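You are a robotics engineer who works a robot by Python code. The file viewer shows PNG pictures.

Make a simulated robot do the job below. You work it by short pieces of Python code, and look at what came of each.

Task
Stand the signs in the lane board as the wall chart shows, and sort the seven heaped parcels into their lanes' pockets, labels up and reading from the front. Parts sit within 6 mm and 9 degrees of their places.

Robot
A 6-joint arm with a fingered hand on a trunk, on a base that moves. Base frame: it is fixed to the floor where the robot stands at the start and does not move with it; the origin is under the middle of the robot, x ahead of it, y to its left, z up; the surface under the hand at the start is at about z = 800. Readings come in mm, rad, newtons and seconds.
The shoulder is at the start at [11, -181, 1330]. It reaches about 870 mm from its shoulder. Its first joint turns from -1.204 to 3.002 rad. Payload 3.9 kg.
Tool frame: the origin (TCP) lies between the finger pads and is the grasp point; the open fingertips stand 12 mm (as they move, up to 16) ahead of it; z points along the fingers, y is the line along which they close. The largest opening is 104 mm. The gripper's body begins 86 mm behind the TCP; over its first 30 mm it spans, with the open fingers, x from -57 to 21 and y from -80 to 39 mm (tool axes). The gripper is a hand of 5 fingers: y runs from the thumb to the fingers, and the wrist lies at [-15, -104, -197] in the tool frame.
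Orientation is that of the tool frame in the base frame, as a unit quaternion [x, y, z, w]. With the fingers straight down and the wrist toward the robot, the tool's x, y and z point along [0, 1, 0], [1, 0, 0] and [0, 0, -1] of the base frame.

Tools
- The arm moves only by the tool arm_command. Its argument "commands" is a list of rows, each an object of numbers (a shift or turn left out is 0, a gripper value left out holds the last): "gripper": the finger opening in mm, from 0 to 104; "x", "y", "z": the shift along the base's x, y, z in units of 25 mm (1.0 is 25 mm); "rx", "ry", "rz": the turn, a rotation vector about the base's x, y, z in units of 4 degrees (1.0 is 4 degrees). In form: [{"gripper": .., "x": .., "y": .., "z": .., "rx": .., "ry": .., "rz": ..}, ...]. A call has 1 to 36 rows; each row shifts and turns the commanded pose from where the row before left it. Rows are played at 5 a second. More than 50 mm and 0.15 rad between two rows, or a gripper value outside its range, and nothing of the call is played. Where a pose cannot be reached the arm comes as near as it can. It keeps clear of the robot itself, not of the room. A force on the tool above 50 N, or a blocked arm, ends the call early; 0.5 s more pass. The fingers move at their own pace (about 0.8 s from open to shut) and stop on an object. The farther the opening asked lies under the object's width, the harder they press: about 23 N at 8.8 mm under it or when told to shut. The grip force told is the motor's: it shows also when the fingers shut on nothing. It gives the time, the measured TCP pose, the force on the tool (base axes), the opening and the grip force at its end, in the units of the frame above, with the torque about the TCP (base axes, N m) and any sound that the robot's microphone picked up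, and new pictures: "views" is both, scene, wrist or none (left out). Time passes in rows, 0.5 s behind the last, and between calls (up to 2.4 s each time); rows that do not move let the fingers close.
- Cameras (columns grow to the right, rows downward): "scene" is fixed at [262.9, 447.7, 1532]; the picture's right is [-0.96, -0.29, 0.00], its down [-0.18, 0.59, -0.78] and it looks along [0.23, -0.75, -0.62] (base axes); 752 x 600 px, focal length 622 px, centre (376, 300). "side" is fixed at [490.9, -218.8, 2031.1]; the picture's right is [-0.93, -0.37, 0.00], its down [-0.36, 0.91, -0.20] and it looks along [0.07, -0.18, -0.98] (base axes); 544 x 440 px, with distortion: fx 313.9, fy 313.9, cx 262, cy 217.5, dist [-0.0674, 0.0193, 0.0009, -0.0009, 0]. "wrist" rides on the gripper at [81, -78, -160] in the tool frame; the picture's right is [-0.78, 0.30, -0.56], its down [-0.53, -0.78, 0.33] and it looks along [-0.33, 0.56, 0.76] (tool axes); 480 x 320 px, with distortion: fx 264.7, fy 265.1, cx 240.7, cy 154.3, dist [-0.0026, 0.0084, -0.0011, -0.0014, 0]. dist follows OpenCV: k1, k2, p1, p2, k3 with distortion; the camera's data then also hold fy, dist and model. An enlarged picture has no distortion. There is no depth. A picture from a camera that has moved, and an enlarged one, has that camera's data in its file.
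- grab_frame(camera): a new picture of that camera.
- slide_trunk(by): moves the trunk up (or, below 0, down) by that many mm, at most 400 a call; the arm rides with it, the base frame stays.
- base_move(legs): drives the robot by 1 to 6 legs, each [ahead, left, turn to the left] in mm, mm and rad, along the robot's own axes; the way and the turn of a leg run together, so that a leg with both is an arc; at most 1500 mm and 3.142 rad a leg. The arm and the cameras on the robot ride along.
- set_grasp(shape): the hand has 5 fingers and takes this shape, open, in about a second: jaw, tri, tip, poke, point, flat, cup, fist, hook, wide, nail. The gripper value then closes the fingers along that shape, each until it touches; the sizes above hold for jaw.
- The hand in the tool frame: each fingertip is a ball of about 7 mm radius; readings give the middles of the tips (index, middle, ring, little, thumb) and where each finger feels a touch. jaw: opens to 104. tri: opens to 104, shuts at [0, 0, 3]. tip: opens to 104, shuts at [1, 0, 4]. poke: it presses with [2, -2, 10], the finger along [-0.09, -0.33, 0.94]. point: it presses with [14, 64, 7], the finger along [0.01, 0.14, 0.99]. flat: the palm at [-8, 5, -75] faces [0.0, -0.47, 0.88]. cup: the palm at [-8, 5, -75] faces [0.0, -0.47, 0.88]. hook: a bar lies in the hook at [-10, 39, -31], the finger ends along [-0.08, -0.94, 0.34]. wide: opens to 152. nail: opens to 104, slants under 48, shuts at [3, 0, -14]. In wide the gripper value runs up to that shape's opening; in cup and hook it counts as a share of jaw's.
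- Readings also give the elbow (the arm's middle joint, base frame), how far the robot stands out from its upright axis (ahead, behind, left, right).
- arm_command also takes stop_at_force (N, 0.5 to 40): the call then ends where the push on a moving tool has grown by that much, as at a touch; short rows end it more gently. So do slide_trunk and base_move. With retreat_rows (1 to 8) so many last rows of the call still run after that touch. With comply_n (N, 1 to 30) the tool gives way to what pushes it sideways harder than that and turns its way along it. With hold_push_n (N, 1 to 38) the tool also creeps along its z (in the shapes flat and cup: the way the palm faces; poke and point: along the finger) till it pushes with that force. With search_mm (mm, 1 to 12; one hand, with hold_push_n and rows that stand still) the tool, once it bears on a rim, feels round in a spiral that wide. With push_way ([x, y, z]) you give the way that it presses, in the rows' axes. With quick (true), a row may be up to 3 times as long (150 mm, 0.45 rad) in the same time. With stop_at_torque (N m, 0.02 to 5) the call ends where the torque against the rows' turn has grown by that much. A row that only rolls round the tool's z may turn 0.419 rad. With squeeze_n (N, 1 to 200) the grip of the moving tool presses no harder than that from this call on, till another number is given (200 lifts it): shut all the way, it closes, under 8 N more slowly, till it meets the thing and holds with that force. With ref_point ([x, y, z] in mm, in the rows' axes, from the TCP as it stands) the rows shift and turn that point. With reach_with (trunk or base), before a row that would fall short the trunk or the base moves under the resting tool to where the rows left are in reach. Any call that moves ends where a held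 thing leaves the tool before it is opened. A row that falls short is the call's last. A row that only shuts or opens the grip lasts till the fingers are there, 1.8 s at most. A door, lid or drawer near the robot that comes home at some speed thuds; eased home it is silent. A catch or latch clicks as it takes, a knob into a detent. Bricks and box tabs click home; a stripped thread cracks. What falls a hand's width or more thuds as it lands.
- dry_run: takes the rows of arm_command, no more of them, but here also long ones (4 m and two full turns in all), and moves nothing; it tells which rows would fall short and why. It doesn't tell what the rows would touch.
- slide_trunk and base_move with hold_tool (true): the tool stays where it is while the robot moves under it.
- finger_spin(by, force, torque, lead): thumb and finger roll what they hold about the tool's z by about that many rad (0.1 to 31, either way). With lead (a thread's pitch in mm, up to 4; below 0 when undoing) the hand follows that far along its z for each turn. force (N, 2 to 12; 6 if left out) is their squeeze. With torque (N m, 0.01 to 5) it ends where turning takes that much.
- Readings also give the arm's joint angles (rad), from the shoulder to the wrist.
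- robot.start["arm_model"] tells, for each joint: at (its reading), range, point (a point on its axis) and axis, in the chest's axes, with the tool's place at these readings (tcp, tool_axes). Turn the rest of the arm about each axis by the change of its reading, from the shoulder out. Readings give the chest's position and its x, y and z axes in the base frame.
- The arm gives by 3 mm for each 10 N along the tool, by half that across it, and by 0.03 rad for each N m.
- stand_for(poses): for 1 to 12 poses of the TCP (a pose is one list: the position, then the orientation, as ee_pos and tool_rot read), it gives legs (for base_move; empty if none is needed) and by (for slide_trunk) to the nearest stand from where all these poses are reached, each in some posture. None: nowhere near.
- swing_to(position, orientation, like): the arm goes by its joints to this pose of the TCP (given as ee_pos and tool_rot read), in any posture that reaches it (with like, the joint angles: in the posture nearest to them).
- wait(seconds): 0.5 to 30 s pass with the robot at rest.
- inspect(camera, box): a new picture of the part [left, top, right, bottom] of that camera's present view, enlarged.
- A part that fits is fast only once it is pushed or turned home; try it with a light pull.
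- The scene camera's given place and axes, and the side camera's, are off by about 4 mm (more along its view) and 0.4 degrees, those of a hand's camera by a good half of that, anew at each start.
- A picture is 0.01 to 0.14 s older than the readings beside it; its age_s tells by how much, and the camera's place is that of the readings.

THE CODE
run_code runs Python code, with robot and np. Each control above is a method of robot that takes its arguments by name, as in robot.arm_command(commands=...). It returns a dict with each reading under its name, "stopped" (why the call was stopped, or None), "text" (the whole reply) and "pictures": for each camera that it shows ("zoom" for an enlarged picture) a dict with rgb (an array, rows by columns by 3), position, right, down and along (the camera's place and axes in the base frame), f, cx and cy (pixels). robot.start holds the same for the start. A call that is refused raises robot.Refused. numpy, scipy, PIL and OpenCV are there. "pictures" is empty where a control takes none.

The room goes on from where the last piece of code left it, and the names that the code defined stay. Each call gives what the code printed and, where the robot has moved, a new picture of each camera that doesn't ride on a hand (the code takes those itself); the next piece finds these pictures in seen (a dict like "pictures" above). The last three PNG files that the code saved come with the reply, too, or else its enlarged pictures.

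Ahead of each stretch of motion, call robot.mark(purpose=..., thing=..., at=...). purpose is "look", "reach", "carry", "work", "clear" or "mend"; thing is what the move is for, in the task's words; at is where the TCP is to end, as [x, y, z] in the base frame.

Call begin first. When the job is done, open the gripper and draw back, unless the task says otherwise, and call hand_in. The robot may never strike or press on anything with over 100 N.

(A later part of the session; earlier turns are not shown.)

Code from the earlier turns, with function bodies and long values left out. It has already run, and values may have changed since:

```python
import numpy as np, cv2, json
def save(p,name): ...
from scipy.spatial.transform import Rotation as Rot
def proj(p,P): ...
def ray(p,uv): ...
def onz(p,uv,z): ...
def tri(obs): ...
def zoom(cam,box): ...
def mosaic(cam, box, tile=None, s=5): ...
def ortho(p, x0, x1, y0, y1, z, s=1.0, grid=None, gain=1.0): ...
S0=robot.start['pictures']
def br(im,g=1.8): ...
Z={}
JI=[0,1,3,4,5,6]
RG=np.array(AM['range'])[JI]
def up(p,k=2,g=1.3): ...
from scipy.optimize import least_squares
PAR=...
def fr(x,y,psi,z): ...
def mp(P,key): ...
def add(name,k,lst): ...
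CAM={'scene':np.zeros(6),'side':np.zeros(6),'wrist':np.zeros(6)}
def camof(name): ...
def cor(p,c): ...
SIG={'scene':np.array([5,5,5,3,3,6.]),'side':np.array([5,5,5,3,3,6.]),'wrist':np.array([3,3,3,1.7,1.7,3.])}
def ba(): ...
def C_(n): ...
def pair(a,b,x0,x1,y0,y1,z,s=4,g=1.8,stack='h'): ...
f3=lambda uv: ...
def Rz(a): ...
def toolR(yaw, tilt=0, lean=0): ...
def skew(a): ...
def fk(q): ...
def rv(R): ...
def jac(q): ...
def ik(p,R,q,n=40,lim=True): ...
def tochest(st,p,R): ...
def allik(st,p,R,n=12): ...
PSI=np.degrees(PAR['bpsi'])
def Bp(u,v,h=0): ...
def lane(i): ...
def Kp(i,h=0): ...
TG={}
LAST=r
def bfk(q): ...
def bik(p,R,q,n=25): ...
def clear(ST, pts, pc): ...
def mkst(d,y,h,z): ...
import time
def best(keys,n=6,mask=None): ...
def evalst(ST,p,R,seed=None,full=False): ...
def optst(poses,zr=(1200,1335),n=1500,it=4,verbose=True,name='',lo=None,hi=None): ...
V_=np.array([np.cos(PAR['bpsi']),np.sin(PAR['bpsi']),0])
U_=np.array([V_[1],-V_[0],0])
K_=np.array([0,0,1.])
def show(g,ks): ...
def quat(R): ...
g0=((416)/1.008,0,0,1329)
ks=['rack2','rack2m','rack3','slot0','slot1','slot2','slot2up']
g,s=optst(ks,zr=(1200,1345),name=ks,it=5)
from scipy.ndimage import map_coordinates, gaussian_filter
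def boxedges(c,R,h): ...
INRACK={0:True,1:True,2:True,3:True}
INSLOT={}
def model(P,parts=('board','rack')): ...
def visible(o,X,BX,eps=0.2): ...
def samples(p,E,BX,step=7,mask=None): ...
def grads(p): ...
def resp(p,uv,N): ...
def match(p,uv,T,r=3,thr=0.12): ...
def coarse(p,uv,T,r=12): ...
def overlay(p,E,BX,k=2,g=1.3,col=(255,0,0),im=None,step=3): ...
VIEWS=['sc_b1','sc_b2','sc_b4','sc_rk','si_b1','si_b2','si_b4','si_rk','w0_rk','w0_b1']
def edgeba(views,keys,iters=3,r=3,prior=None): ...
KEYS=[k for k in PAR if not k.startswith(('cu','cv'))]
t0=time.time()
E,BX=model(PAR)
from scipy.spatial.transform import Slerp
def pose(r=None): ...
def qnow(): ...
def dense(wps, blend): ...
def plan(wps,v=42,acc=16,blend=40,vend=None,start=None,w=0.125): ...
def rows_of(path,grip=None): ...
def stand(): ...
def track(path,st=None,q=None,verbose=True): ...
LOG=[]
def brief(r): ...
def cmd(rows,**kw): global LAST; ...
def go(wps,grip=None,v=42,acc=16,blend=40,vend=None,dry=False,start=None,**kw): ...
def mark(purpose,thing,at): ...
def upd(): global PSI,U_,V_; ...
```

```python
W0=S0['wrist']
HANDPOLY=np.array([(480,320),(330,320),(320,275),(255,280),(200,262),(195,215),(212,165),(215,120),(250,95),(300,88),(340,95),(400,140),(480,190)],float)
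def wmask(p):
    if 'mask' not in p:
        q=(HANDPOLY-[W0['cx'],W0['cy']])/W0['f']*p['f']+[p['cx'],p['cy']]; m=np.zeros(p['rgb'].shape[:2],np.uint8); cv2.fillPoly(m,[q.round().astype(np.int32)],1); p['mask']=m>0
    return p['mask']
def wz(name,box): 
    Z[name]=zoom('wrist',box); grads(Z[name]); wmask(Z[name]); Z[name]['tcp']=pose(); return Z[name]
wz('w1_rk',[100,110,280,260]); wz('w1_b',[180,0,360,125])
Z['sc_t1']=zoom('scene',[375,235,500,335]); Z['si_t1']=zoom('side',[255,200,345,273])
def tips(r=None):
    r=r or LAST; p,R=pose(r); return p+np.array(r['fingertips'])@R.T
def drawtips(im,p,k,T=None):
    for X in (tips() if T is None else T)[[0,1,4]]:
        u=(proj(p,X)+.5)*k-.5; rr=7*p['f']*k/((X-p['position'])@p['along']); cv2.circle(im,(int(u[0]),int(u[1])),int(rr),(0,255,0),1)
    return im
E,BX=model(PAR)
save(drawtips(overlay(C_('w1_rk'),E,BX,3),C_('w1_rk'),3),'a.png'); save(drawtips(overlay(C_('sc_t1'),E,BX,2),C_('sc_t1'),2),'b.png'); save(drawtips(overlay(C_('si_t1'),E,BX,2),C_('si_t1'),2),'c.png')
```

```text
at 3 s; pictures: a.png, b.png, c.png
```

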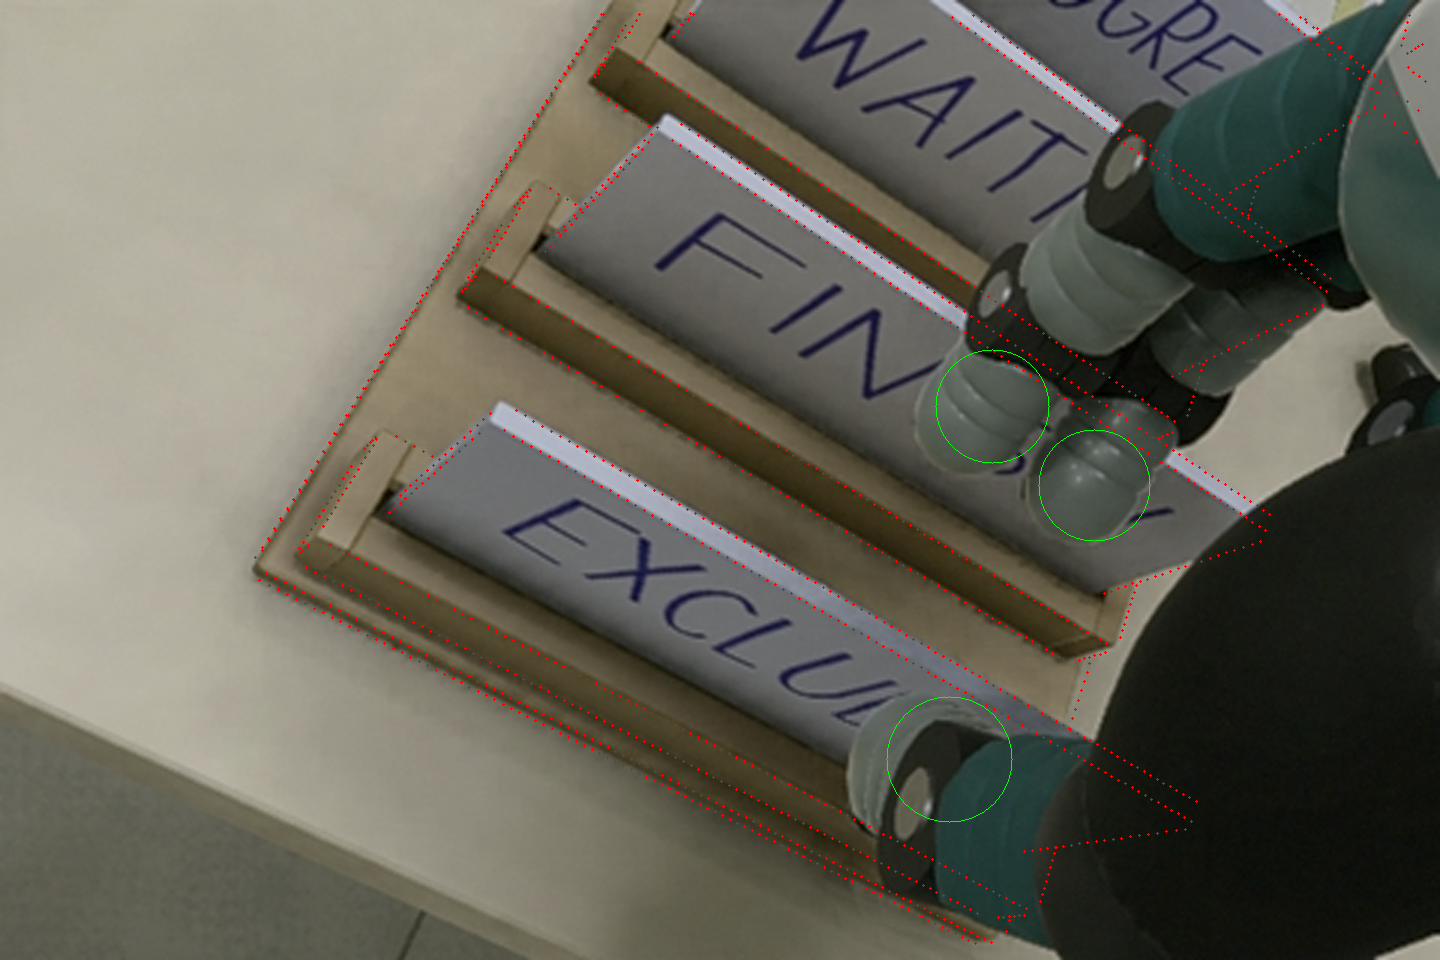

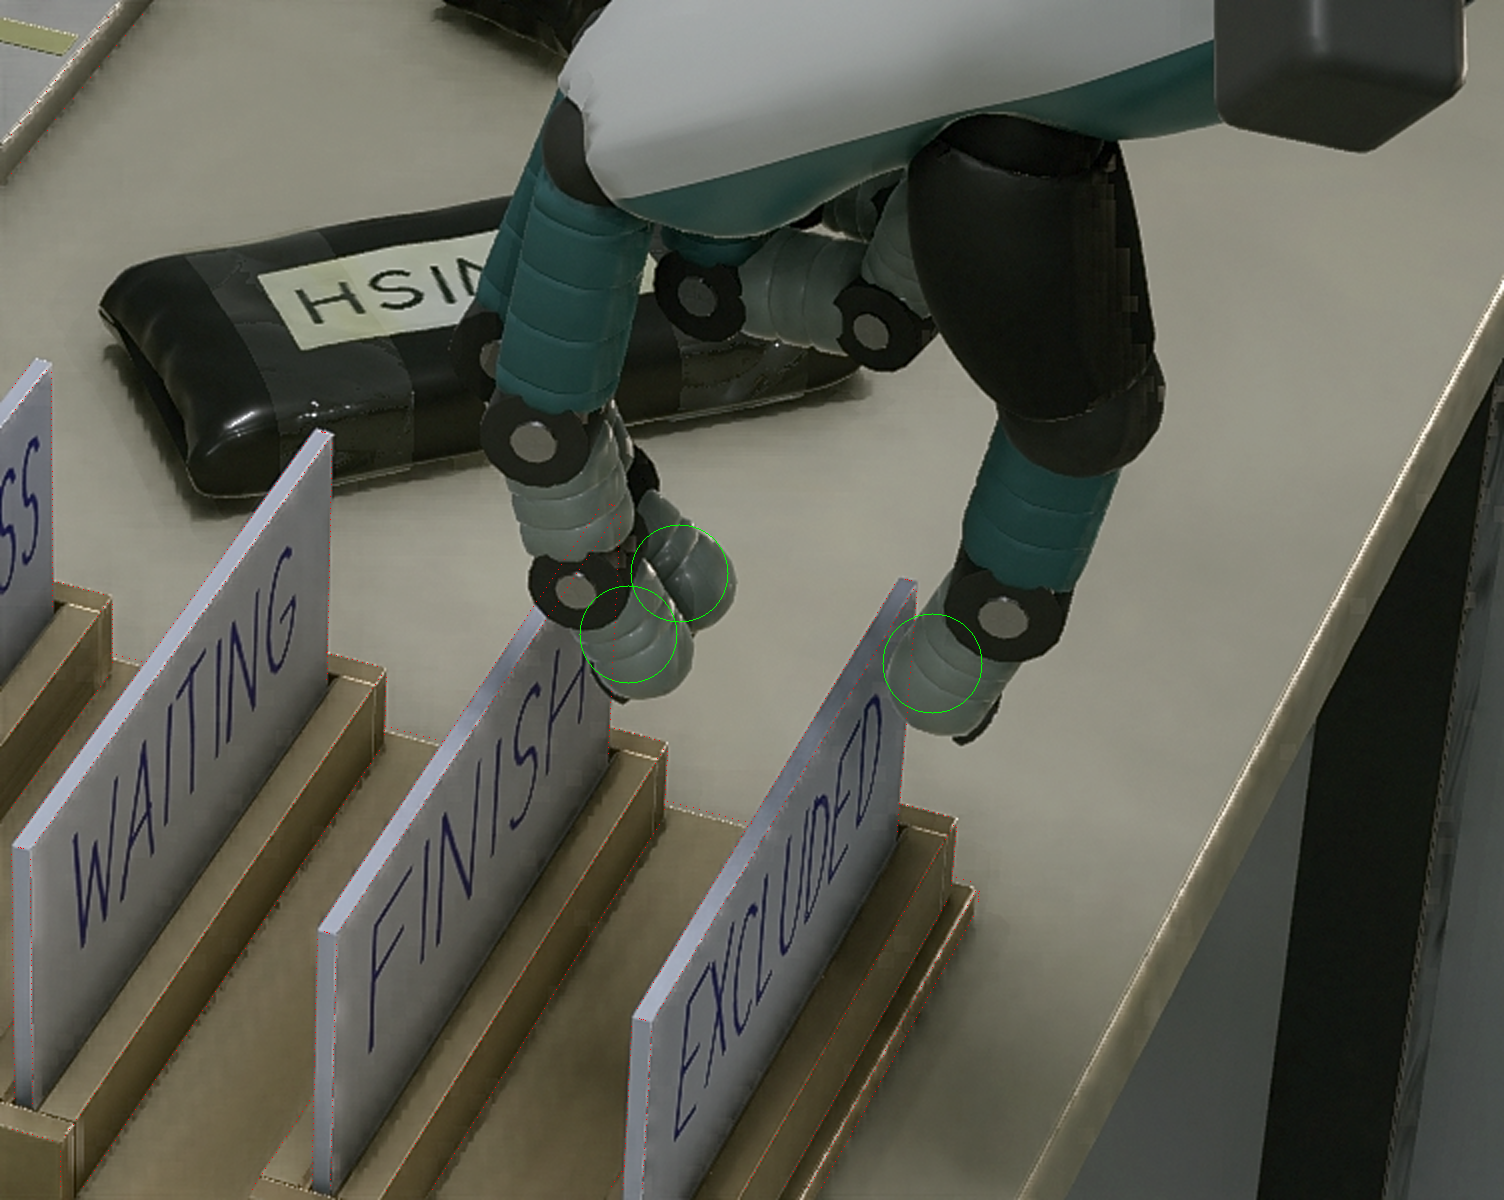

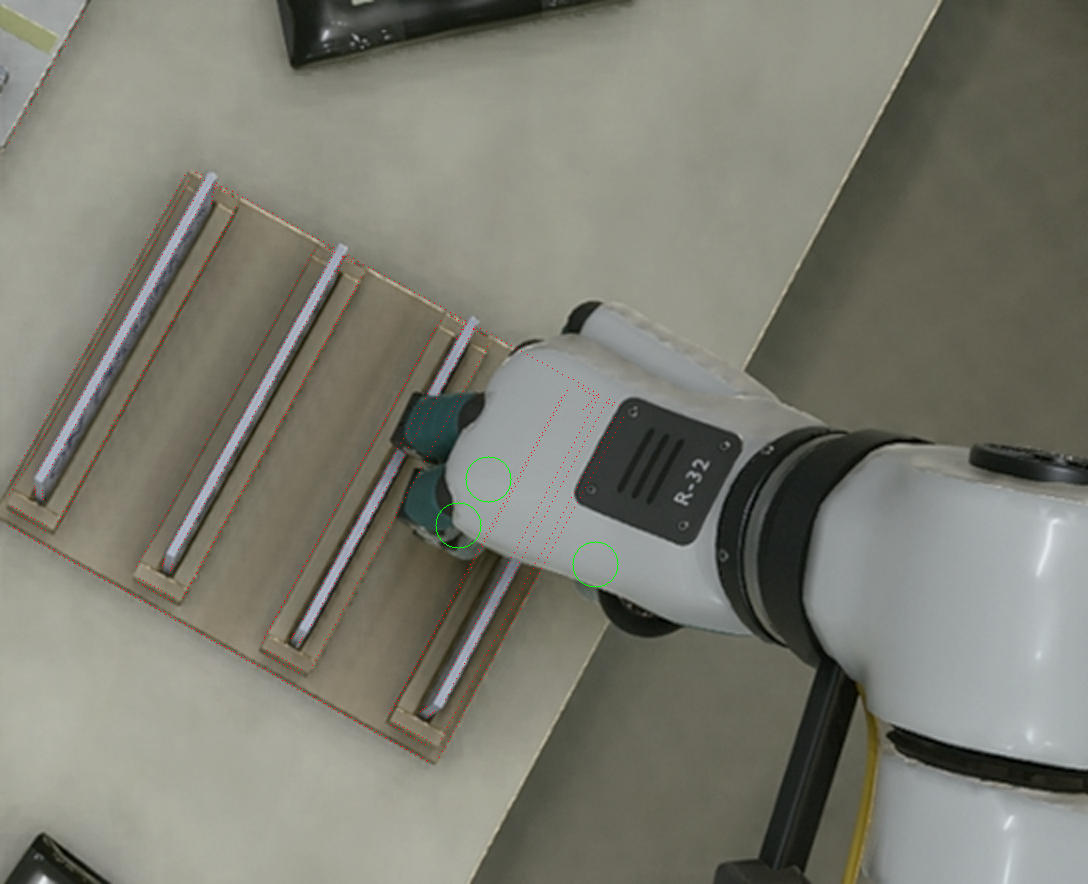

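```python
ANCH=[]
T1=tips()
def anch(name,k,X,uv,sig=1.0): ANCH.append((name,np.array(X),(np.array(uv,float)+.5)/k-.5,sig))
for j,uv in ((0,(640,647)),(1,(686,580)),(4,(940,683))): anch('sc_t1',2,T1[j],uv)
for j,uv in ((0,(974,418)),(1,(1086,487)),(4,(915,770))): anch('w1_rk',3,T1[j],uv)
anch('sc_b4',2,tips(robot.start)[0],(946,462))
for n in Z:
    if n.startswith('w0'): wmask(Z[n])
DV={}   # per wrist-pose reading noise
def grp(n): return n.split('_')[0] if camof(n)=='wrist' else None
def C_(n):
    p=cor(Z[n],camof(n)); g=grp(n)
    return cor(p,DV[g]) if g in DV else p
MATCH={}
def domatch(n,r=3,parts=('board','rack')):
    E,BX=model(PAR); p=C_(n); idx,ts,uv,T=samples(p,E,BX,9,Z[n].get('mask')); q,N,ok,b=match(p,uv,T,r)
    return idx[ok],ts[ok],q[ok],N[ok]
STATE={}
def withstate(n,f):
    global INRACK,INSLOT
    a,b=INRACK,INSLOT; INRACK,INSLOT=STATE.setdefault(n,(dict(INRACK),dict(INSLOT)))
    try: return f()
    finally: INRACK,INSLOT=a,b
def edgeba(views,keys,iters=2,r=3):
    G=sorted(set(grp(n) for n in views)-{None})
    for g in G: DV.setdefault(g,np.zeros(6))
    for it in range(iters):
        D={n:withstate(n,lambda:domatch(n,r)) for n in views}; nk=len(keys)
        def unp(x):
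            P=dict(PAR); P.update(zip(keys,x[:nk])); return P,{c:x[nk+6*i:nk+6*i+6] for i,c in enumerate(CAM)},{g:x[nk+18+6*i:nk+24+6*i] for i,g in enumerate(G)}
        cache={}
        def res(x):
            P,C,W=unp(x); out=[]
            def cam(n):
                p=cor(Z[n],C[camof(n)]); return cor(p,W[grp(n)]) if grp(n) in W else p
            for n in views:
                key=(tuple(x[:nk]),str(STATE[n]))
                if key not in cache: cache[key]=withstate(n,lambda:model(P)[0])
                E=cache[key]; idx,ts,q,N=D[n]; X=E[idx,0]+ts[:,None]*(E[idx,1]-E[idx,0]); out.append(((proj(cam(n),X)-q)*N).sum(1))
            e=np.concatenate(out); e=np.sign(e)*np.sqrt(np.log1p((e/0.6)**2))*0.3; an=[]
            for n,X,uv,sig in ANCH:
                p=cam(n); an.append((proj(p,X)-uv)*((X-p['position'])@p['along'])/p['f']/sig)
            res.an=an
            return np.concatenate([e]+an+[C[c]/SIG[c] for c in C]+[W[g]/np.array([1,1,1,.4,.4,.4]) for g in G])
        x0=np.concatenate([[PAR[k] for k in keys]]+list(CAM.values())+[DV[g] for g in G])
        s=least_squares(res,x0,x_scale='jac',max_nfev=15); P,C,W=unp(s.x); PAR.update(P); CAM.update(C); DV.update(W); res(s.x)
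    upd(); print({k:round(PAR[k],4 if 'psi' in k else 1) for k in keys}); print({c:v.round(1) for c,v in CAM.items()},{g:DV[g].round(1) for g in G},np.round(res.an,1).tolist())
VIEWS+=['w1_rk','w1_b']
edgeba(VIEWS,KEYS,3)
print(Kp(0,50),pose()[0])
```

```text
{'bx': 624.4, 'by': -352.3, 'bpsi': -0.132, 'zt': 802.1, 'hb': 8.2, 'Lb': 579.8, 'Wb': 208.9, 'pitch': 144.6, 'vh': 184.7, 'Lh': 124.4, 'Wh': 17.6, 'Hh': 14.7, 'Ls': 114.6, 'Ws': 5.6, 'vb': 110.0, 'Lbo': 132.5, 'Wbo': 66.7, 't': 2.9, 'Hp': 11.6, 'gb': 40.5, 'vs': 35.2, 'Lso': 110.5, 'Wso': 50.7, 'gs': 40.5, 'rx': 404.6, 'ry': -322.4, 'rpsi': -0.1313, 'hr': 5.0, 'Lr': 132.6, 'Wr': 164.8, 'rp': 46.9, 'Lc': 111.5, 'Tc': 2.9, 'Hc': 61.6}
{'scene': array([ 9. , -5.2,  6.4,  1.2,  3.1,  5.9]), 'side': array([-0.7,  5.1, -6.1, -2. , -1.8, -1.2]), 'wrist': array([-1.8,  0. ,  1.4,  3.3, -1.2, -2.3])} {'w0': array([ 0.3, -0. , -0.3,  0.1, -0.1,  0. ]), 'w1': array([-0.5,  0. ,  0.4,  0.1, -0. , -0.1])} [[-0.3, 0.0], [0.4, 0.8], [0.2, -1.0], [0.1, -0.6], [-1.1, 0.6], [1.6, -0.3], [-0.4, -0.3]]
[ 407.94635181 -389.72312353  857.03706591] [ 406.9 -389.1  898.7]
at 3 s; pictures: none, as the robot has not moved
```

```python
def grip(g,n=1,**kw): return cmd([dict(gripper=float(g))]+[dict()]*(n-1),**kw)
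def touch(): print([l for l in LAST['text'].split('\n') if 'tip' in l or 'touch' in l])
go([(Kp(0,50)+0.5*V_,toolR(PSI))],acc=10)
grip(0,squeeze_n=14); touch()
Z['tmp']=zoom('scene',[385,255,500,355]); E,BX=model(PAR)
save(drawtips(overlay(cor(Z['tmp'],'scene'),E,BX,2),cor(Z['tmp'],'scene'),2),'a.png')
```

```text
track n=4 err 0.000 sv 0.32 jm 0.55 col 85 wall 448 tab 165 dq 0.04 q end [-0.18  0.57  1.84  0.37 -1.01  0.33]
t 4.6 pos [ 408.1 -386.8  856.5] yaw -7.6 z [ 0.001 -0.004 -1.   ] F [-0.6, 0.4, -0.4] M [0.0, -0.01, 0.01] w 24.7 grip 0.1 chest z 1329.1 
   ["joints allow a turn about the tool's z of: [2.094, -2.094]"]
   miss [-0.3  3.  -0.5] [-0.25 -0.06 -0.06]
t 6.4 pos [ 408.3 -386.8  856.8] yaw -7.6 z [ 0.001 -0.004 -1.   ] F [0.6, 0.1, 1.2] M [0.03, -0.04, -0.01] w 0.0 grip 13.9 chest z 1329.1 
   ['mean force: [-0.09, -0.11, 0.35]', 'touch: [[8.6, -0.9, 4.0], [-8.3, -1.4, 3.7], -, -, [0.3, -3.9, 2.2]]', "joints allow a turn about the tool's z of: [2.094, -2.094]"]
['fingertips: [[7.7, 4.1, 3.7], [-9.3, 4.4, 4.4], [-25.2, -6.7, -60.9], [-35.6, -7.9, -66.3], [-0.3, -9.2, 1.9]]', 'touch: [[8.6, -0.9, 4.0], [-8.3, -1.4, 3.7], -, -, [0.3, -3.9, 2.2]]']
at 6 s; pictures: scene, side, a.png
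```

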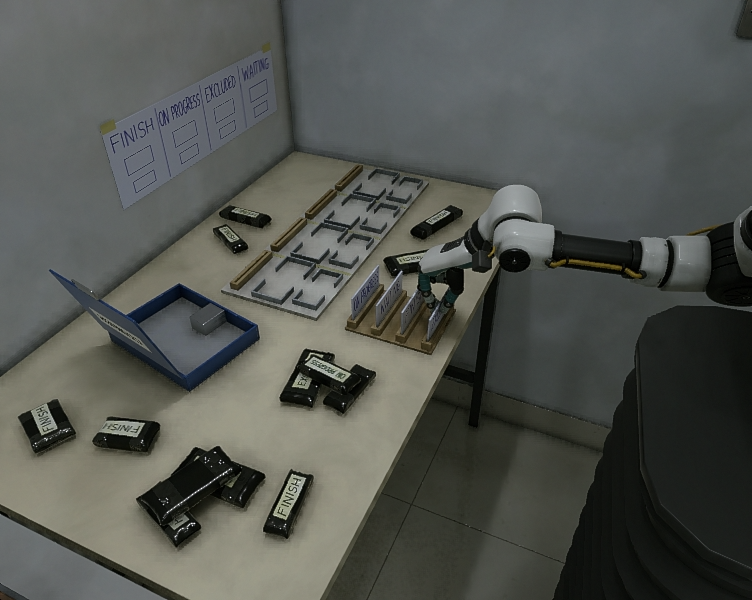

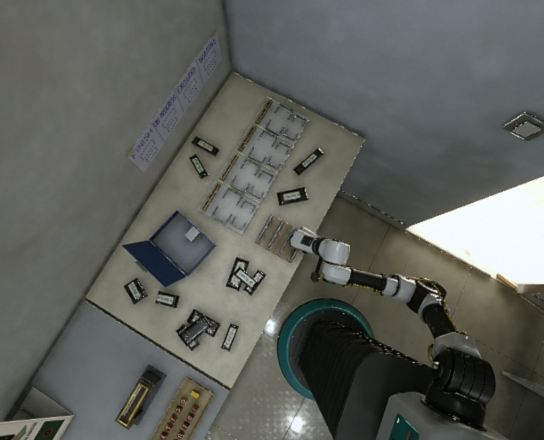

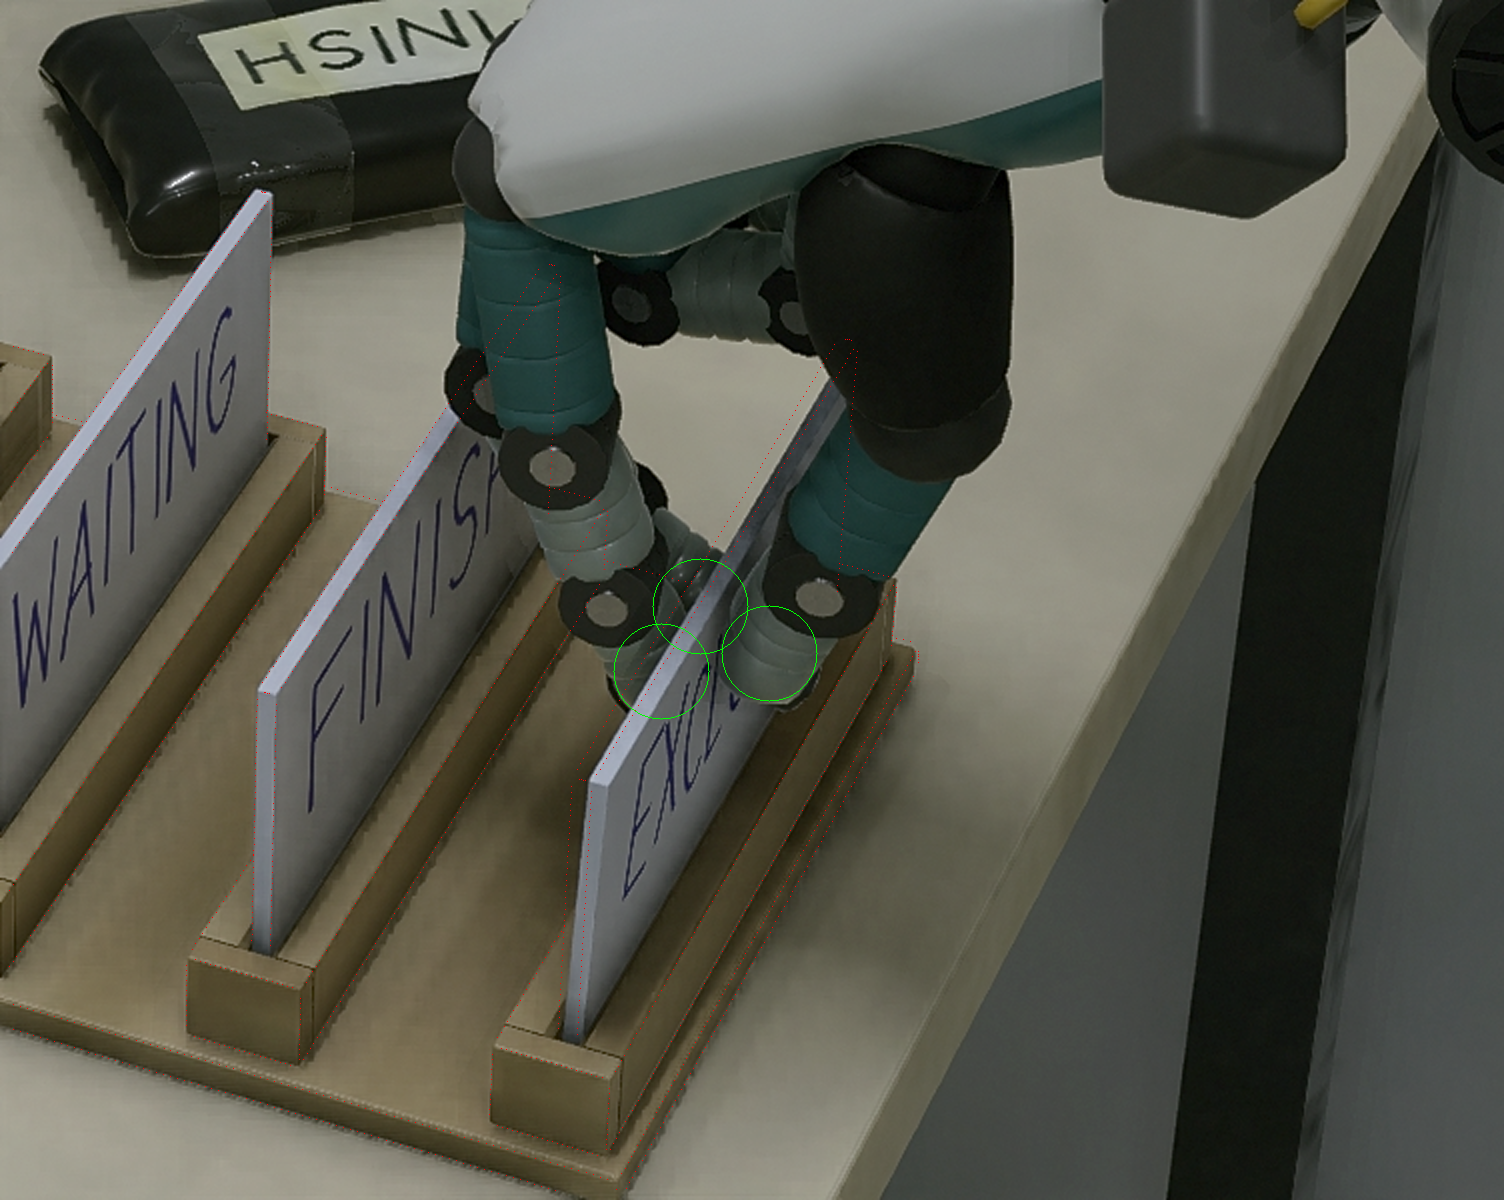

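```python
def tg():
    for i in range(4):
        TG['rack%d'%i]=(Kp(i,50),toolR(PSI)); TG['slot%d'%i]=(Bp(lane(i),PAR['vh'],50),toolR(PSI))
        TG['big%d'%i]=(Bp(lane(i),PAR['vb'],14),toolR(PSI)); TG['small%d'%i]=(Bp(lane(i),PAR['vs'],14),toolR(PSI))
        TG['rack%dup'%i]=(Kp(i,50+68)+25*V_,toolR(PSI)); TG['rack%dm'%i]=(Kp(i,50+30),toolR(PSI)); TG['slot%dup'%i]=(Bp(lane(i),PAR['vh'],50+35),toolR(PSI))
tg()
def dryat(st,poses):
    s0=stand(); path=[pose()]
    for k in poses:
        p,R=TG[k] if isinstance(k,str) else k
        M=Rz(s0[2]-st[2]); path.append((M@(p-[st[0],st[1],st[3]])+[s0[0],s0[1],s0[3]],M@R))
    t=robot.dry_run(commands=rows_of(path))['text']; print(np.round(st),[l for l in t.split('\n') if not l.startswith('fingertips')])
for st in [(74,-274,35,1329),(100,-260,31,1329),(110,-275,32,1329),(130,-240,26,1329)]:
    dryat(st,['rack3up','slot2up','slot2','slot2up','rack1up','rack1m','rack1','rack1m','rack1up','slot0up','slot0'])
    d=(416+0.127*st[1]-st[0])/1.008; show((d,*st[1:]),['rack1','rack1up','slot2'])
```

```text
[  74 -274   35 1329] ["would fall short: row 2, 3, 4, 5 (row 2: the arm can't take that pose from this posture; short by 315.0 mm and 0.0 rad; another posture of the arm reaches the last pose; with reach_with the robot looks for a place from which the rows are in reach)"]
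stand [[  74. -274.   35. 1329.]]
  rack1 [1.05] [-0.61  0.13  2.22 -0.38 -1.18  0.92] jm 0.30 sv 0.34 col 21 wall 301 tab 165 en 0.000
  rack1up [1.21] [-0.55  0.32  2.39 -0.24 -1.44  0.95] jm 0.12 sv 0.21 col 52 wall 273 tab 183 en 0.000
  slot2 [1.] [ 0.01  1.04  0.83  1.08 -0.59  0.12] jm 0.79 sv 0.13 col 159 wall 184 tab 169 en 0.000
[ 100 -260   31 1329] ["would fall short: row 2, 3, 4, 5 (row 2: the arm can't take that pose from this posture; short by 298.0 mm and 0.0 rad; another posture of the arm reaches the last pose; with reach_with the robot looks for a place from which the rows are in reach)"]
stand [[ 100. -260.   31. 1329.]]
  rack1 [-0.16] [-0.64  0.05  2.24 -0.4  -1.12  0.8 ] jm 0.27 sv 0.34 col -3 wall 331 tab 165 en 0.000
  rack1up [0.92] [-0.56  0.2   2.42 -0.29 -1.4   0.81] jm 0.09 sv 0.22 col 34 wall 309 tab 175 en 0.000
  slot2 [1.18] [-0.01  1.03  0.92  1.03 -0.61  0.15] jm 0.88 sv 0.15 col 157 wall 184 tab 169 en 0.000
[ 110 -275   32 1329] ["would fall short: row 2, 3, 4, 5, 6, 7, 8 (row 2: the arm can't take that pose from this posture; short by 294.0 mm and 0.0 rad; another posture of the arm reaches the last pose; with reach_with the robot looks for a place from which the rows are in reach)"]
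stand [[ 110. -275.   32. 1329.]]
  rack1 [-1.59] [-0.64 -0.04  2.25 -0.46 -1.11  0.76] jm 0.27 sv 0.35 col -32 wall 342 tab 165 en 0.000
  rack1up [0.01] [-0.55  0.07  2.43 -0.36 -1.39  0.72] jm 0.08 sv 0.24 col 0 wall 330 tab 169 en 0.000
  slot2 [1.24] [-0.2   1.08  1.07  0.98 -0.54  0.38] jm 0.95 sv 0.16 col 164 wall 184 tab 169 en 0.000
[ 130 -240   26 1329] ["would fall short: row 2, 3, 4, 5, 6, 8 (row 2: the arm can't take that pose from this posture; short by 278.0 mm and 0.0 rad; another posture of the arm reaches the last pose; with reach_with the robot looks for a place from which the rows are in reach)"]
stand [[ 130. -240.   26. 1329.]]
  rack1 [-1.05] [-0.68 -0.01  2.27 -0.39 -1.06  0.68] jm 0.24 sv 0.34 col -21 wall 366 tab 165 en 0.000
  rack1up [0.56] [-0.59  0.11  2.46 -0.3  -1.35  0.66] jm 0.06 sv 0.22 col 11 wall 348 tab 176 en 0.000
  slot2 [1.33] [ 0.03  0.99  0.97  0.99 -0.64  0.11] jm 0.94 sv 0.17 col 153 wall 184 tab 169 en 0.000
at 6 s; pictures: scene, side
```

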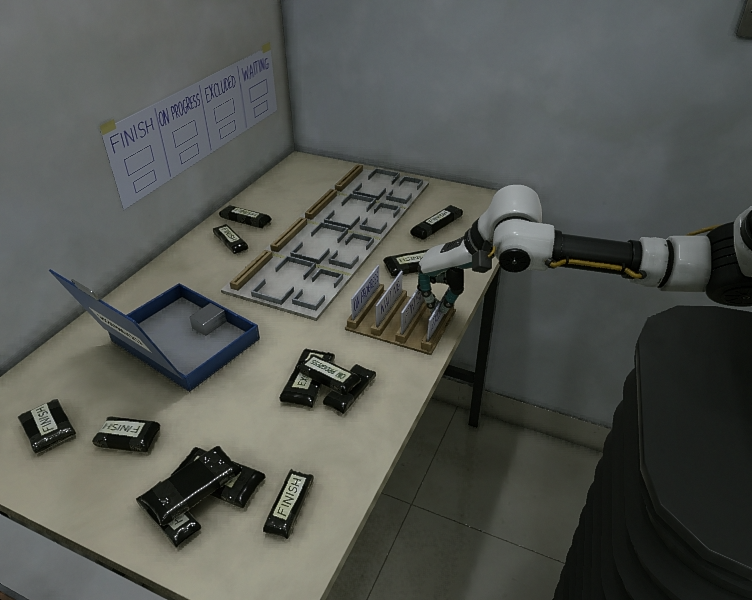

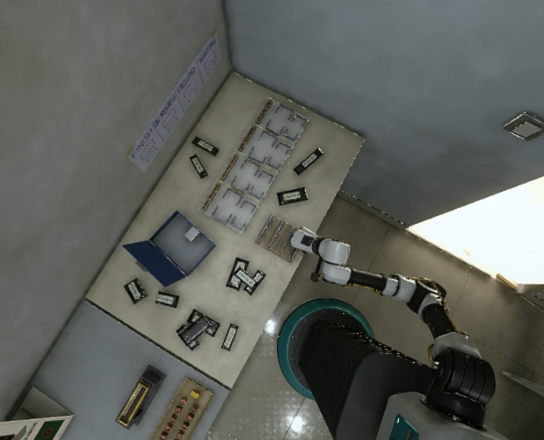

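```python
for st in [(74,-274,35,1329),(100,-260,31,1329),(110,-275,32,1329),(130,-240,26,1329),(140,-215,22,1329)]:
    dryat(st,['rack3up','slot0up','slot1up','slot2up','slot2','slot2up','slot1up','slot0up','rack1up','rack1m','rack1','rack1m','rack1up','slot0up','slot0'])
    d=(416+0.127*st[1]-st[0])/1.008; show((d,*st[1:]),['rack1','rack1up','slot2'])
```

```text
[  74 -274   35 1329] ['every row is in reach']
stand [[  74. -274.   35. 1329.]]
  rack1 [1.05] [-0.61  0.13  2.22 -0.38 -1.18  0.92] jm 0.30 sv 0.34 col 21 wall 301 tab 165 en 0.000
  rack1up [1.21] [-0.55  0.32  2.39 -0.24 -1.44  0.95] jm 0.12 sv 0.21 col 52 wall 273 tab 183 en 0.000
  slot2 [1.] [ 0.01  1.04  0.83  1.08 -0.59  0.12] jm 0.79 sv 0.13 col 159 wall 184 tab 169 en 0.000
[ 100 -260   31 1329] ['every row is in reach']
stand [[ 100. -260.   31. 1329.]]
  rack1 [-0.16] [-0.64  0.05  2.24 -0.4  -1.12  0.8 ] jm 0.27 sv 0.34 col -3 wall 331 tab 165 en 0.000
  rack1up [0.92] [-0.56  0.2   2.42 -0.29 -1.4   0.81] jm 0.09 sv 0.22 col 34 wall 309 tab 175 en 0.000
  slot2 [1.18] [-0.01  1.03  0.92  1.03 -0.61  0.15] jm 0.88 sv 0.15 col 157 wall 184 tab 169 en 0.000
[ 110 -275   32 1329] ["would fall short: row 10, 11, 12 (row 10: the arm would meet the robot's body; short by 25.0 mm and 0.0 rad; another posture of the arm reaches the last pose; with reach_with the robot looks for a place from which the rows are in reach)"]
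stand [[ 110. -275.   32. 1329.]]
  rack1 [-1.59] [-0.64 -0.04  2.25 -0.46 -1.11  0.76] jm 0.27 sv 0.35 col -32 wall 342 tab 165 en 0.000
  rack1up [0.01] [-0.55  0.07  2.43 -0.36 -1.39  0.72] jm 0.08 sv 0.24 col 0 wall 330 tab 169 en 0.000
  slot2 [1.24] [-0.2   1.08  1.07  0.98 -0.54  0.38] jm 0.95 sv 0.16 col 164 wall 184 tab 169 en 0.000
[ 130 -240   26 1329] ["would fall short: row 10, 12 (row 10: the arm would meet the robot's body; short by 6.0 mm and 0.0 rad; another posture of the arm reaches the last pose; with reach_with the robot looks for a place from which the rows are in reach)"]
stand [[ 130. -240.   26. 1329.]]
  rack1 [-1.05] [-0.68 -0.01  2.27 -0.39 -1.06  0.68] jm 0.24 sv 0.34 col -21 wall 366 tab 165 en 0.000
  rack1up [0.56] [-0.59  0.11  2.46 -0.3  -1.35  0.66] jm 0.06 sv 0.22 col 11 wall 348 tab 176 en 0.000
  slot2 [1.33] [ 0.03  0.99  0.97  0.99 -0.64  0.11] jm 0.94 sv 0.17 col 153 wall 184 tab 169 en 0.000
[ 140 -215   22 1329] ['every row is in reach']
stand [[ 140. -215.   22. 1329.]]
  rack1 [-0.16] [-0.7   0.05  2.28 -0.33 -1.04  0.65] jm 0.23 sv 0.32 col -3 wall 376 tab 165 en 0.000
  rack1up [0.49] [-0.62  0.19  2.46 -0.23 -1.32  0.66] jm 0.05 sv 0.21 col 32 wall 351 tab 184 en 0.000
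  slot2 [1.2] [ 0.23  0.93  0.84  0.99 -0.71 -0.1 ] jm 0.81 sv 0.16 col 145 wall 184 tab 169 en 0.000
at 6 s; pictures: scene, side
```

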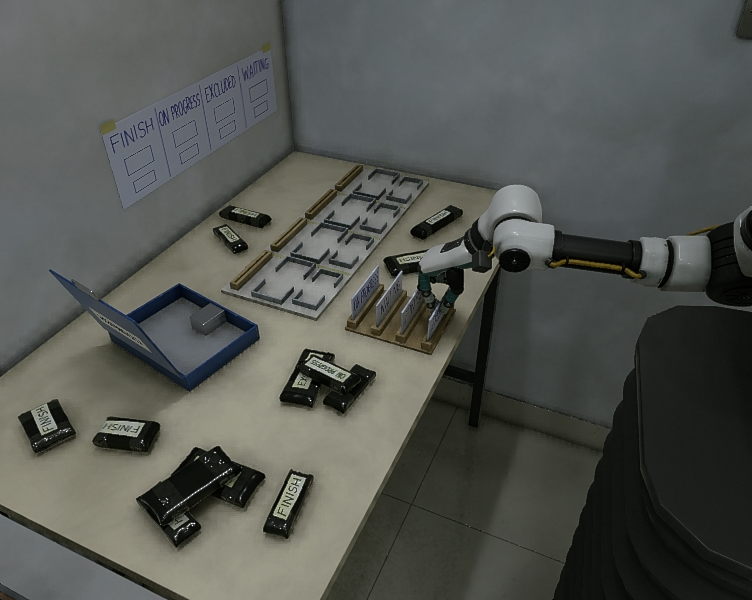

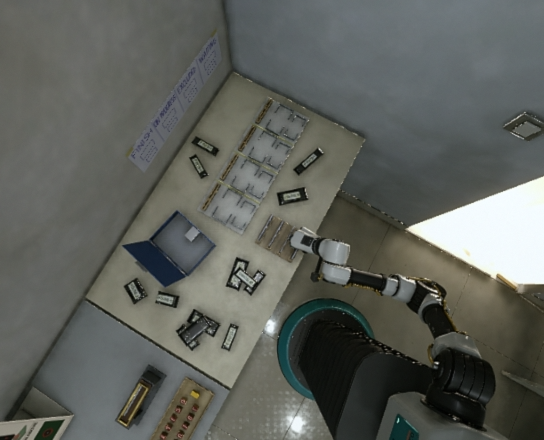

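```python
mark('carry','EXCLUDED sign',TG['slot2'][0])
p,R=pose()
go([(p+[0,0,85],R)],acc=9,vend=14,v=30); touch()
Z['tmp']=zoom('scene',[375,215,500,315]); save(up(Z['tmp'],2),'a.png')
save(up(zoom('wrist',[100,110,280,260]),2),'b.png')
```

```text
track n=5 err 0.000 sv 0.25 jm 0.45 col 83 wall 422 tab 165 dq 0.07 q end [-0.2   0.78  2.07  0.46 -1.15  0.52]
t 7.9 pos [ 407.8 -387.8  941.5] yaw -7.6 z [ 0.001 -0.004 -1.   ] F [-0.3, -0.1, 0.3] M [0.01, 0.01, -0.01] w 0.0 grip 14.2 chest z 1329.1 
   ['touch: [[7.7, -1.0, 3.9], [-8.6, -1.4, 4.6], -, -, [0.0, -3.6, 2.8]]', "joints allow a turn about the tool's z of: [1.571, -1.92]"]
   miss [-0.5 -1.  -0.3] [-0.  0.  0.]
['fingertips: [[7.7, 4.1, 3.7], [-8.3, 3.9, 3.7], [-24.5, -4.2, -65.7], [-37.4, -5.9, -69.9], [-0.4, -8.9, 1.6]]', 'touch: [[7.7, -1.0, 3.9], [-8.6, -1.4, 4.6], -, -, [0.0, -3.6, 2.8]]']
at 8 s; pictures: scene, side, a.png, b.png
```

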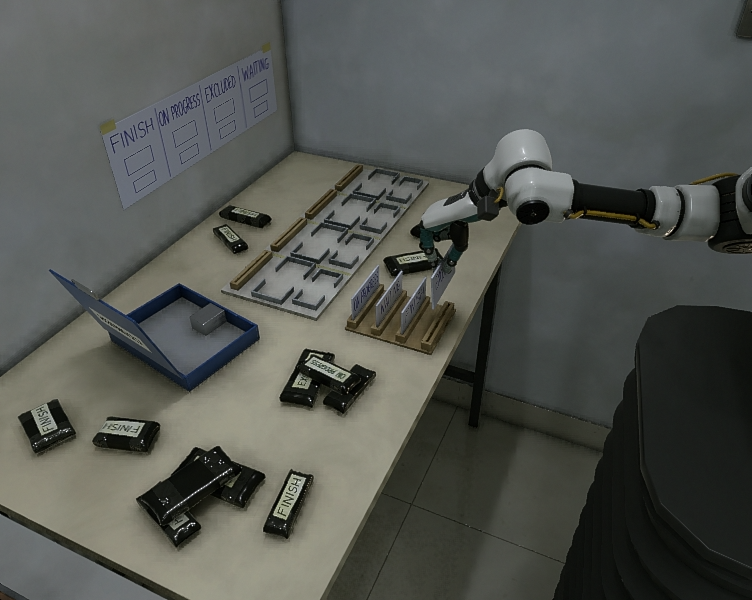

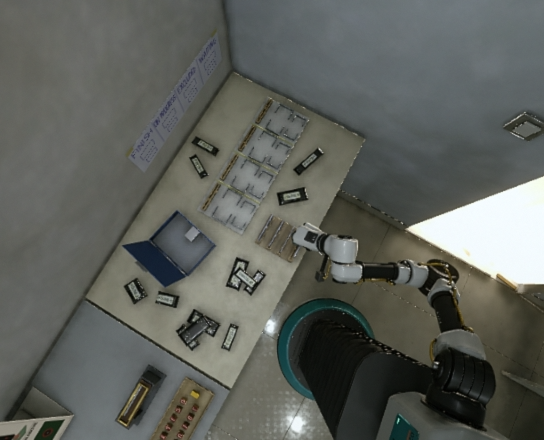

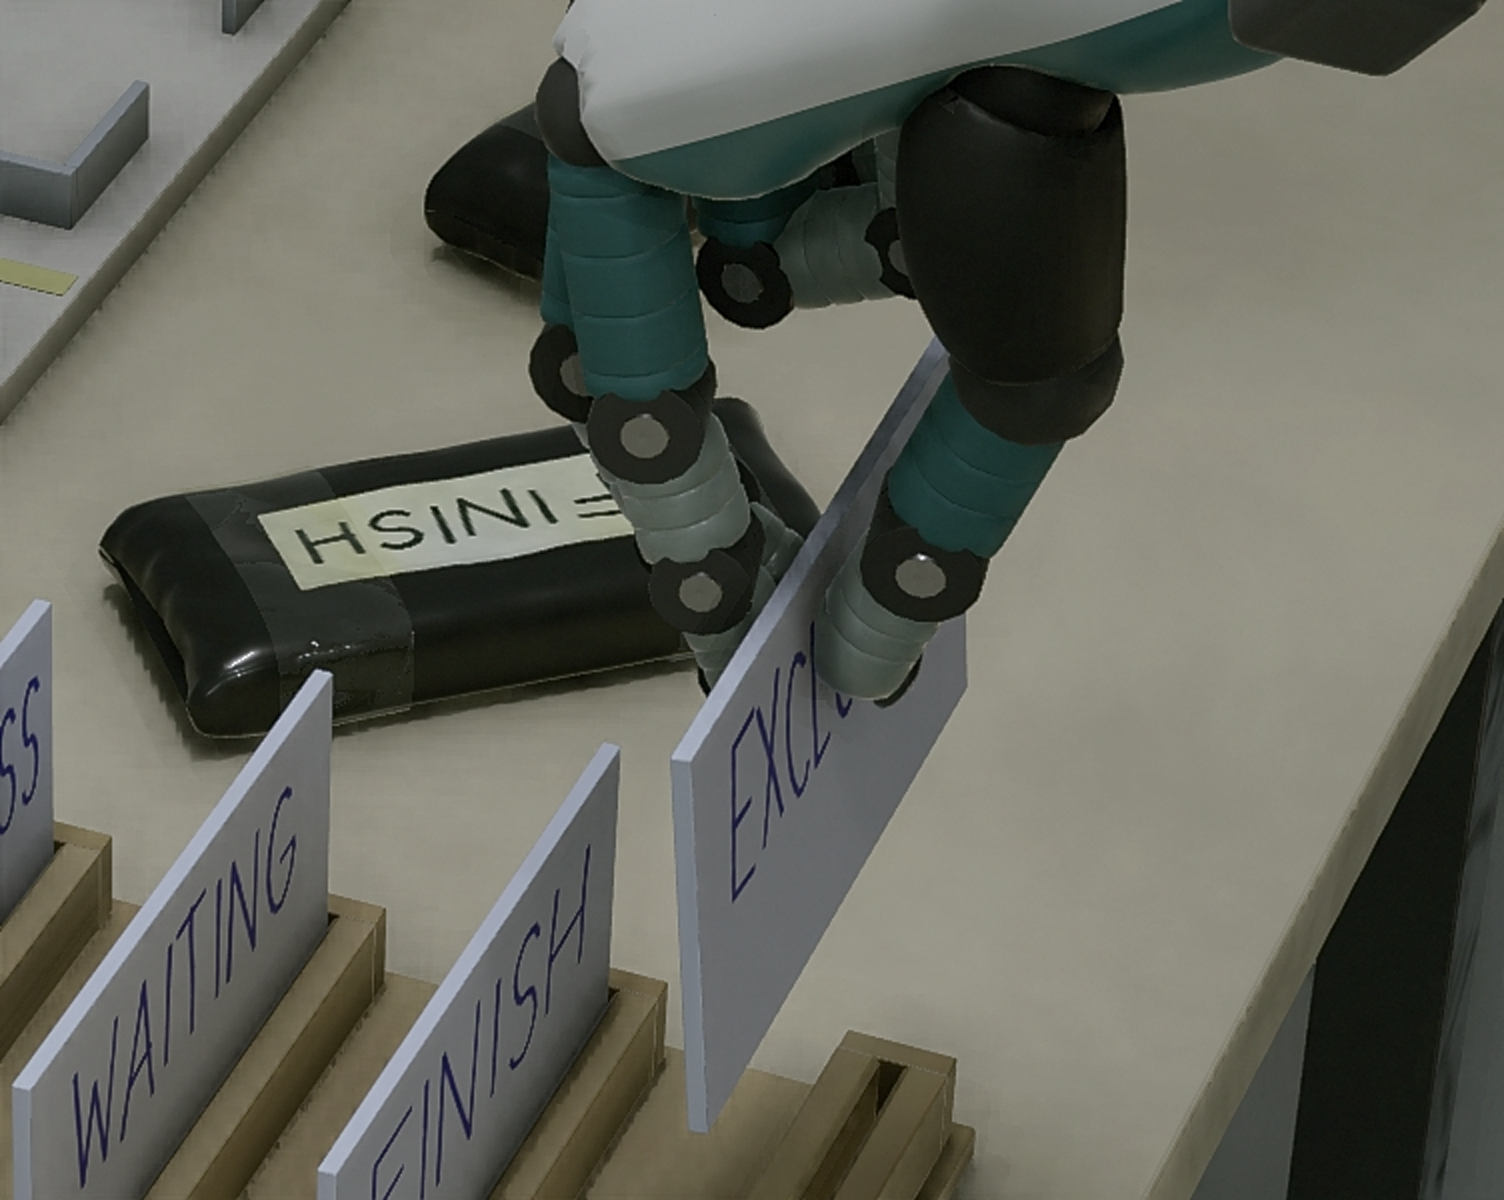

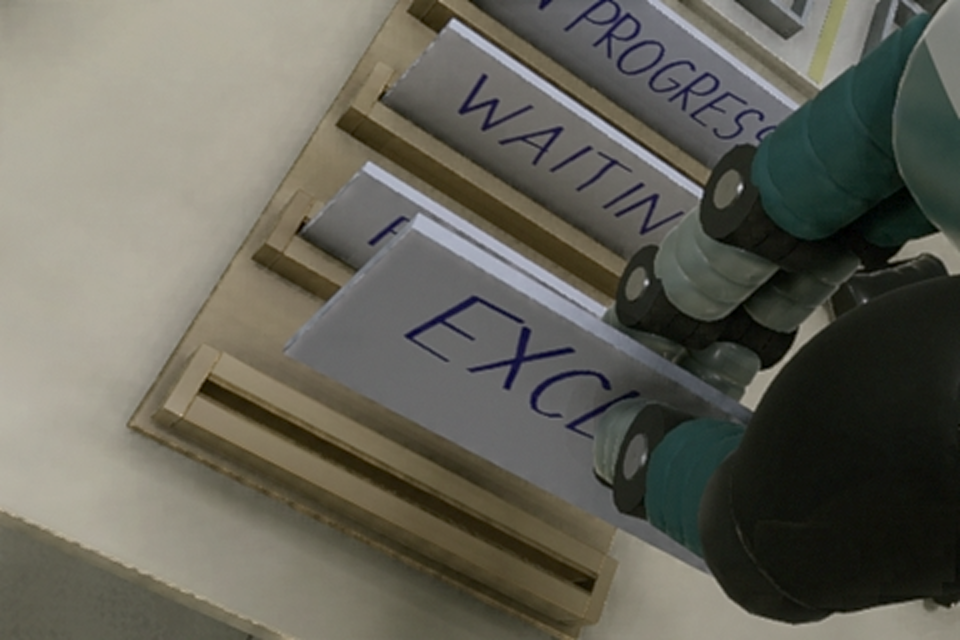

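```python
INRACK[0]=False
def cardbox(c,R): return (c,R,np.array([PAR['Lc'],PAR['Tc'],PAR['Hc']])/2)
def cardR(): return np.stack([U_,V_,K_],1)
def fitbox(cams,c,R,h,pts=(),iters=(4,3,2),prior=(3,3,3,60,60,60),useedges=True,occl=True):
    # cams: list of corrected pictures; pts: (cam, signs, uv) picks
    c0,R0_=c.copy(),R.copy(); BXs=model(PAR)[1] if occl else []
    def get(x): return c0+x[:3],Rot.from_rotvec(x[3:]*1e-3).as_matrix()@R0_
    x=np.zeros(6)
    for r in ([None] if len(pts) else [])+(list(iters) if useedges else []):
        D=[]
        if r:
            c,R=get(x); E=np.array(boxedges(c,R,h))
            for p in cams:
                idx,ts,uv,T=samples(p,E,BXs+[(c,R,h)],5,p.get('mask')); q,N,ok,b=match(p,uv,T,r); D.append((p,idx[ok],ts[ok],q[ok],N[ok]))
        def res(x):
            c,R=get(x); E=np.array(boxedges(c,R,h)); out=[x/np.array(prior)*0.3]
            for p,idx,ts,q,N in D:
                e=((proj(p,E[idx,0]+ts[:,None]*(E[idx,1]-E[idx,0]))-q)*N).sum(1); out.append(np.sign(e)*np.sqrt(np.log1p((e/0.7)**2))*0.5)
            for p,s,uv in pts: out.append((proj(p,c+R@(h*np.array(s)))-uv)/1.0)
            return np.concatenate(out)
        x=least_squares(res,x).x
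    return get(x)
def f_(uv,k): return (np.array(uv,float)+.5)/k-.5
wz('w2_c',[100,110,280,260]); Z['sc_c']=Z['tmp']
p,R=pose(); c=p+R@np.array([0,-2.5,19]); h=cardbox(c,R)[2]
a,b=C_('sc_c'),C_('w2_c')
c,Rc=fitbox([a,b],c,cardR(),h,pts=[(a,(-1,1,1),f_((671,758),2)),(a,(-1,-1,1),f_((691,762),2)),(a,(-1,1,-1),f_((690,1130),2)),(a,(-1,-1,-1),f_((708,1133),2)),(a,(1,-1,-1),f_((968,686),2)),(b,(-1,1,1),f_((419,212),2)),(b,(-1,-1,1),f_((412,224),2)),(b,(-1,-1,-1),f_((283,353),2))])
HELD=(R.T@(c-p),R.T@Rc); print(HELD[0].round(1),np.degrees(rv(cardR().T@Rc)).round(2))
Ec=np.array(boxedges(c,Rc,h)); save(overlay(a,Ec,[(c,Rc,h)],2),'a.png'); save(overlay(b,Ec,[(c,Rc,h)],3),'b.png')
def drive(x,y,hd,**kw):
    global LAST
    s=stand(); th=np.radians(hd-s[2]); d=(Rz(-s[2])@np.array([x-s[0],y-s[1],0]))
    if abs(th)>1e-3: d=Rz(-np.degrees(th)/2)@d*(th/2)/np.sin(th/2)
    r=robot.base_move(legs=[[float(d[0]),float(d[1]),float(th)]],**kw); LAST=r; LOG.append({k:v for k,v in r.items() if k!='pictures'}); brief(r); print('   stand',stand().round(1),r['robot x, y, heading']); return r
drive(90,-262,32)
```

```text
[-2.2 -3.2 17.4] [-4.78 -0.77  0.45]
t 10.8 pos [ 643.2 -376.   942.1] yaw 24.4 z [ 0.001 -0.006 -1.   ] F [-0.2, -0.8, -0.5] M [0.0, 0.03, 0.01] w 0.0 grip 13.7 chest z 1328.9 
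   ['touch: [[8.0, -1.6, 3.4], [-8.0, -1.7, 4.1], -, -, [-0.1, -4.1, 3.2]]']
   stand [  89.3 -263.9   31.9 1328.9] [92.1, -261.1, 0.557]
at 11 s; pictures: scene, side, a.png, b.png
```

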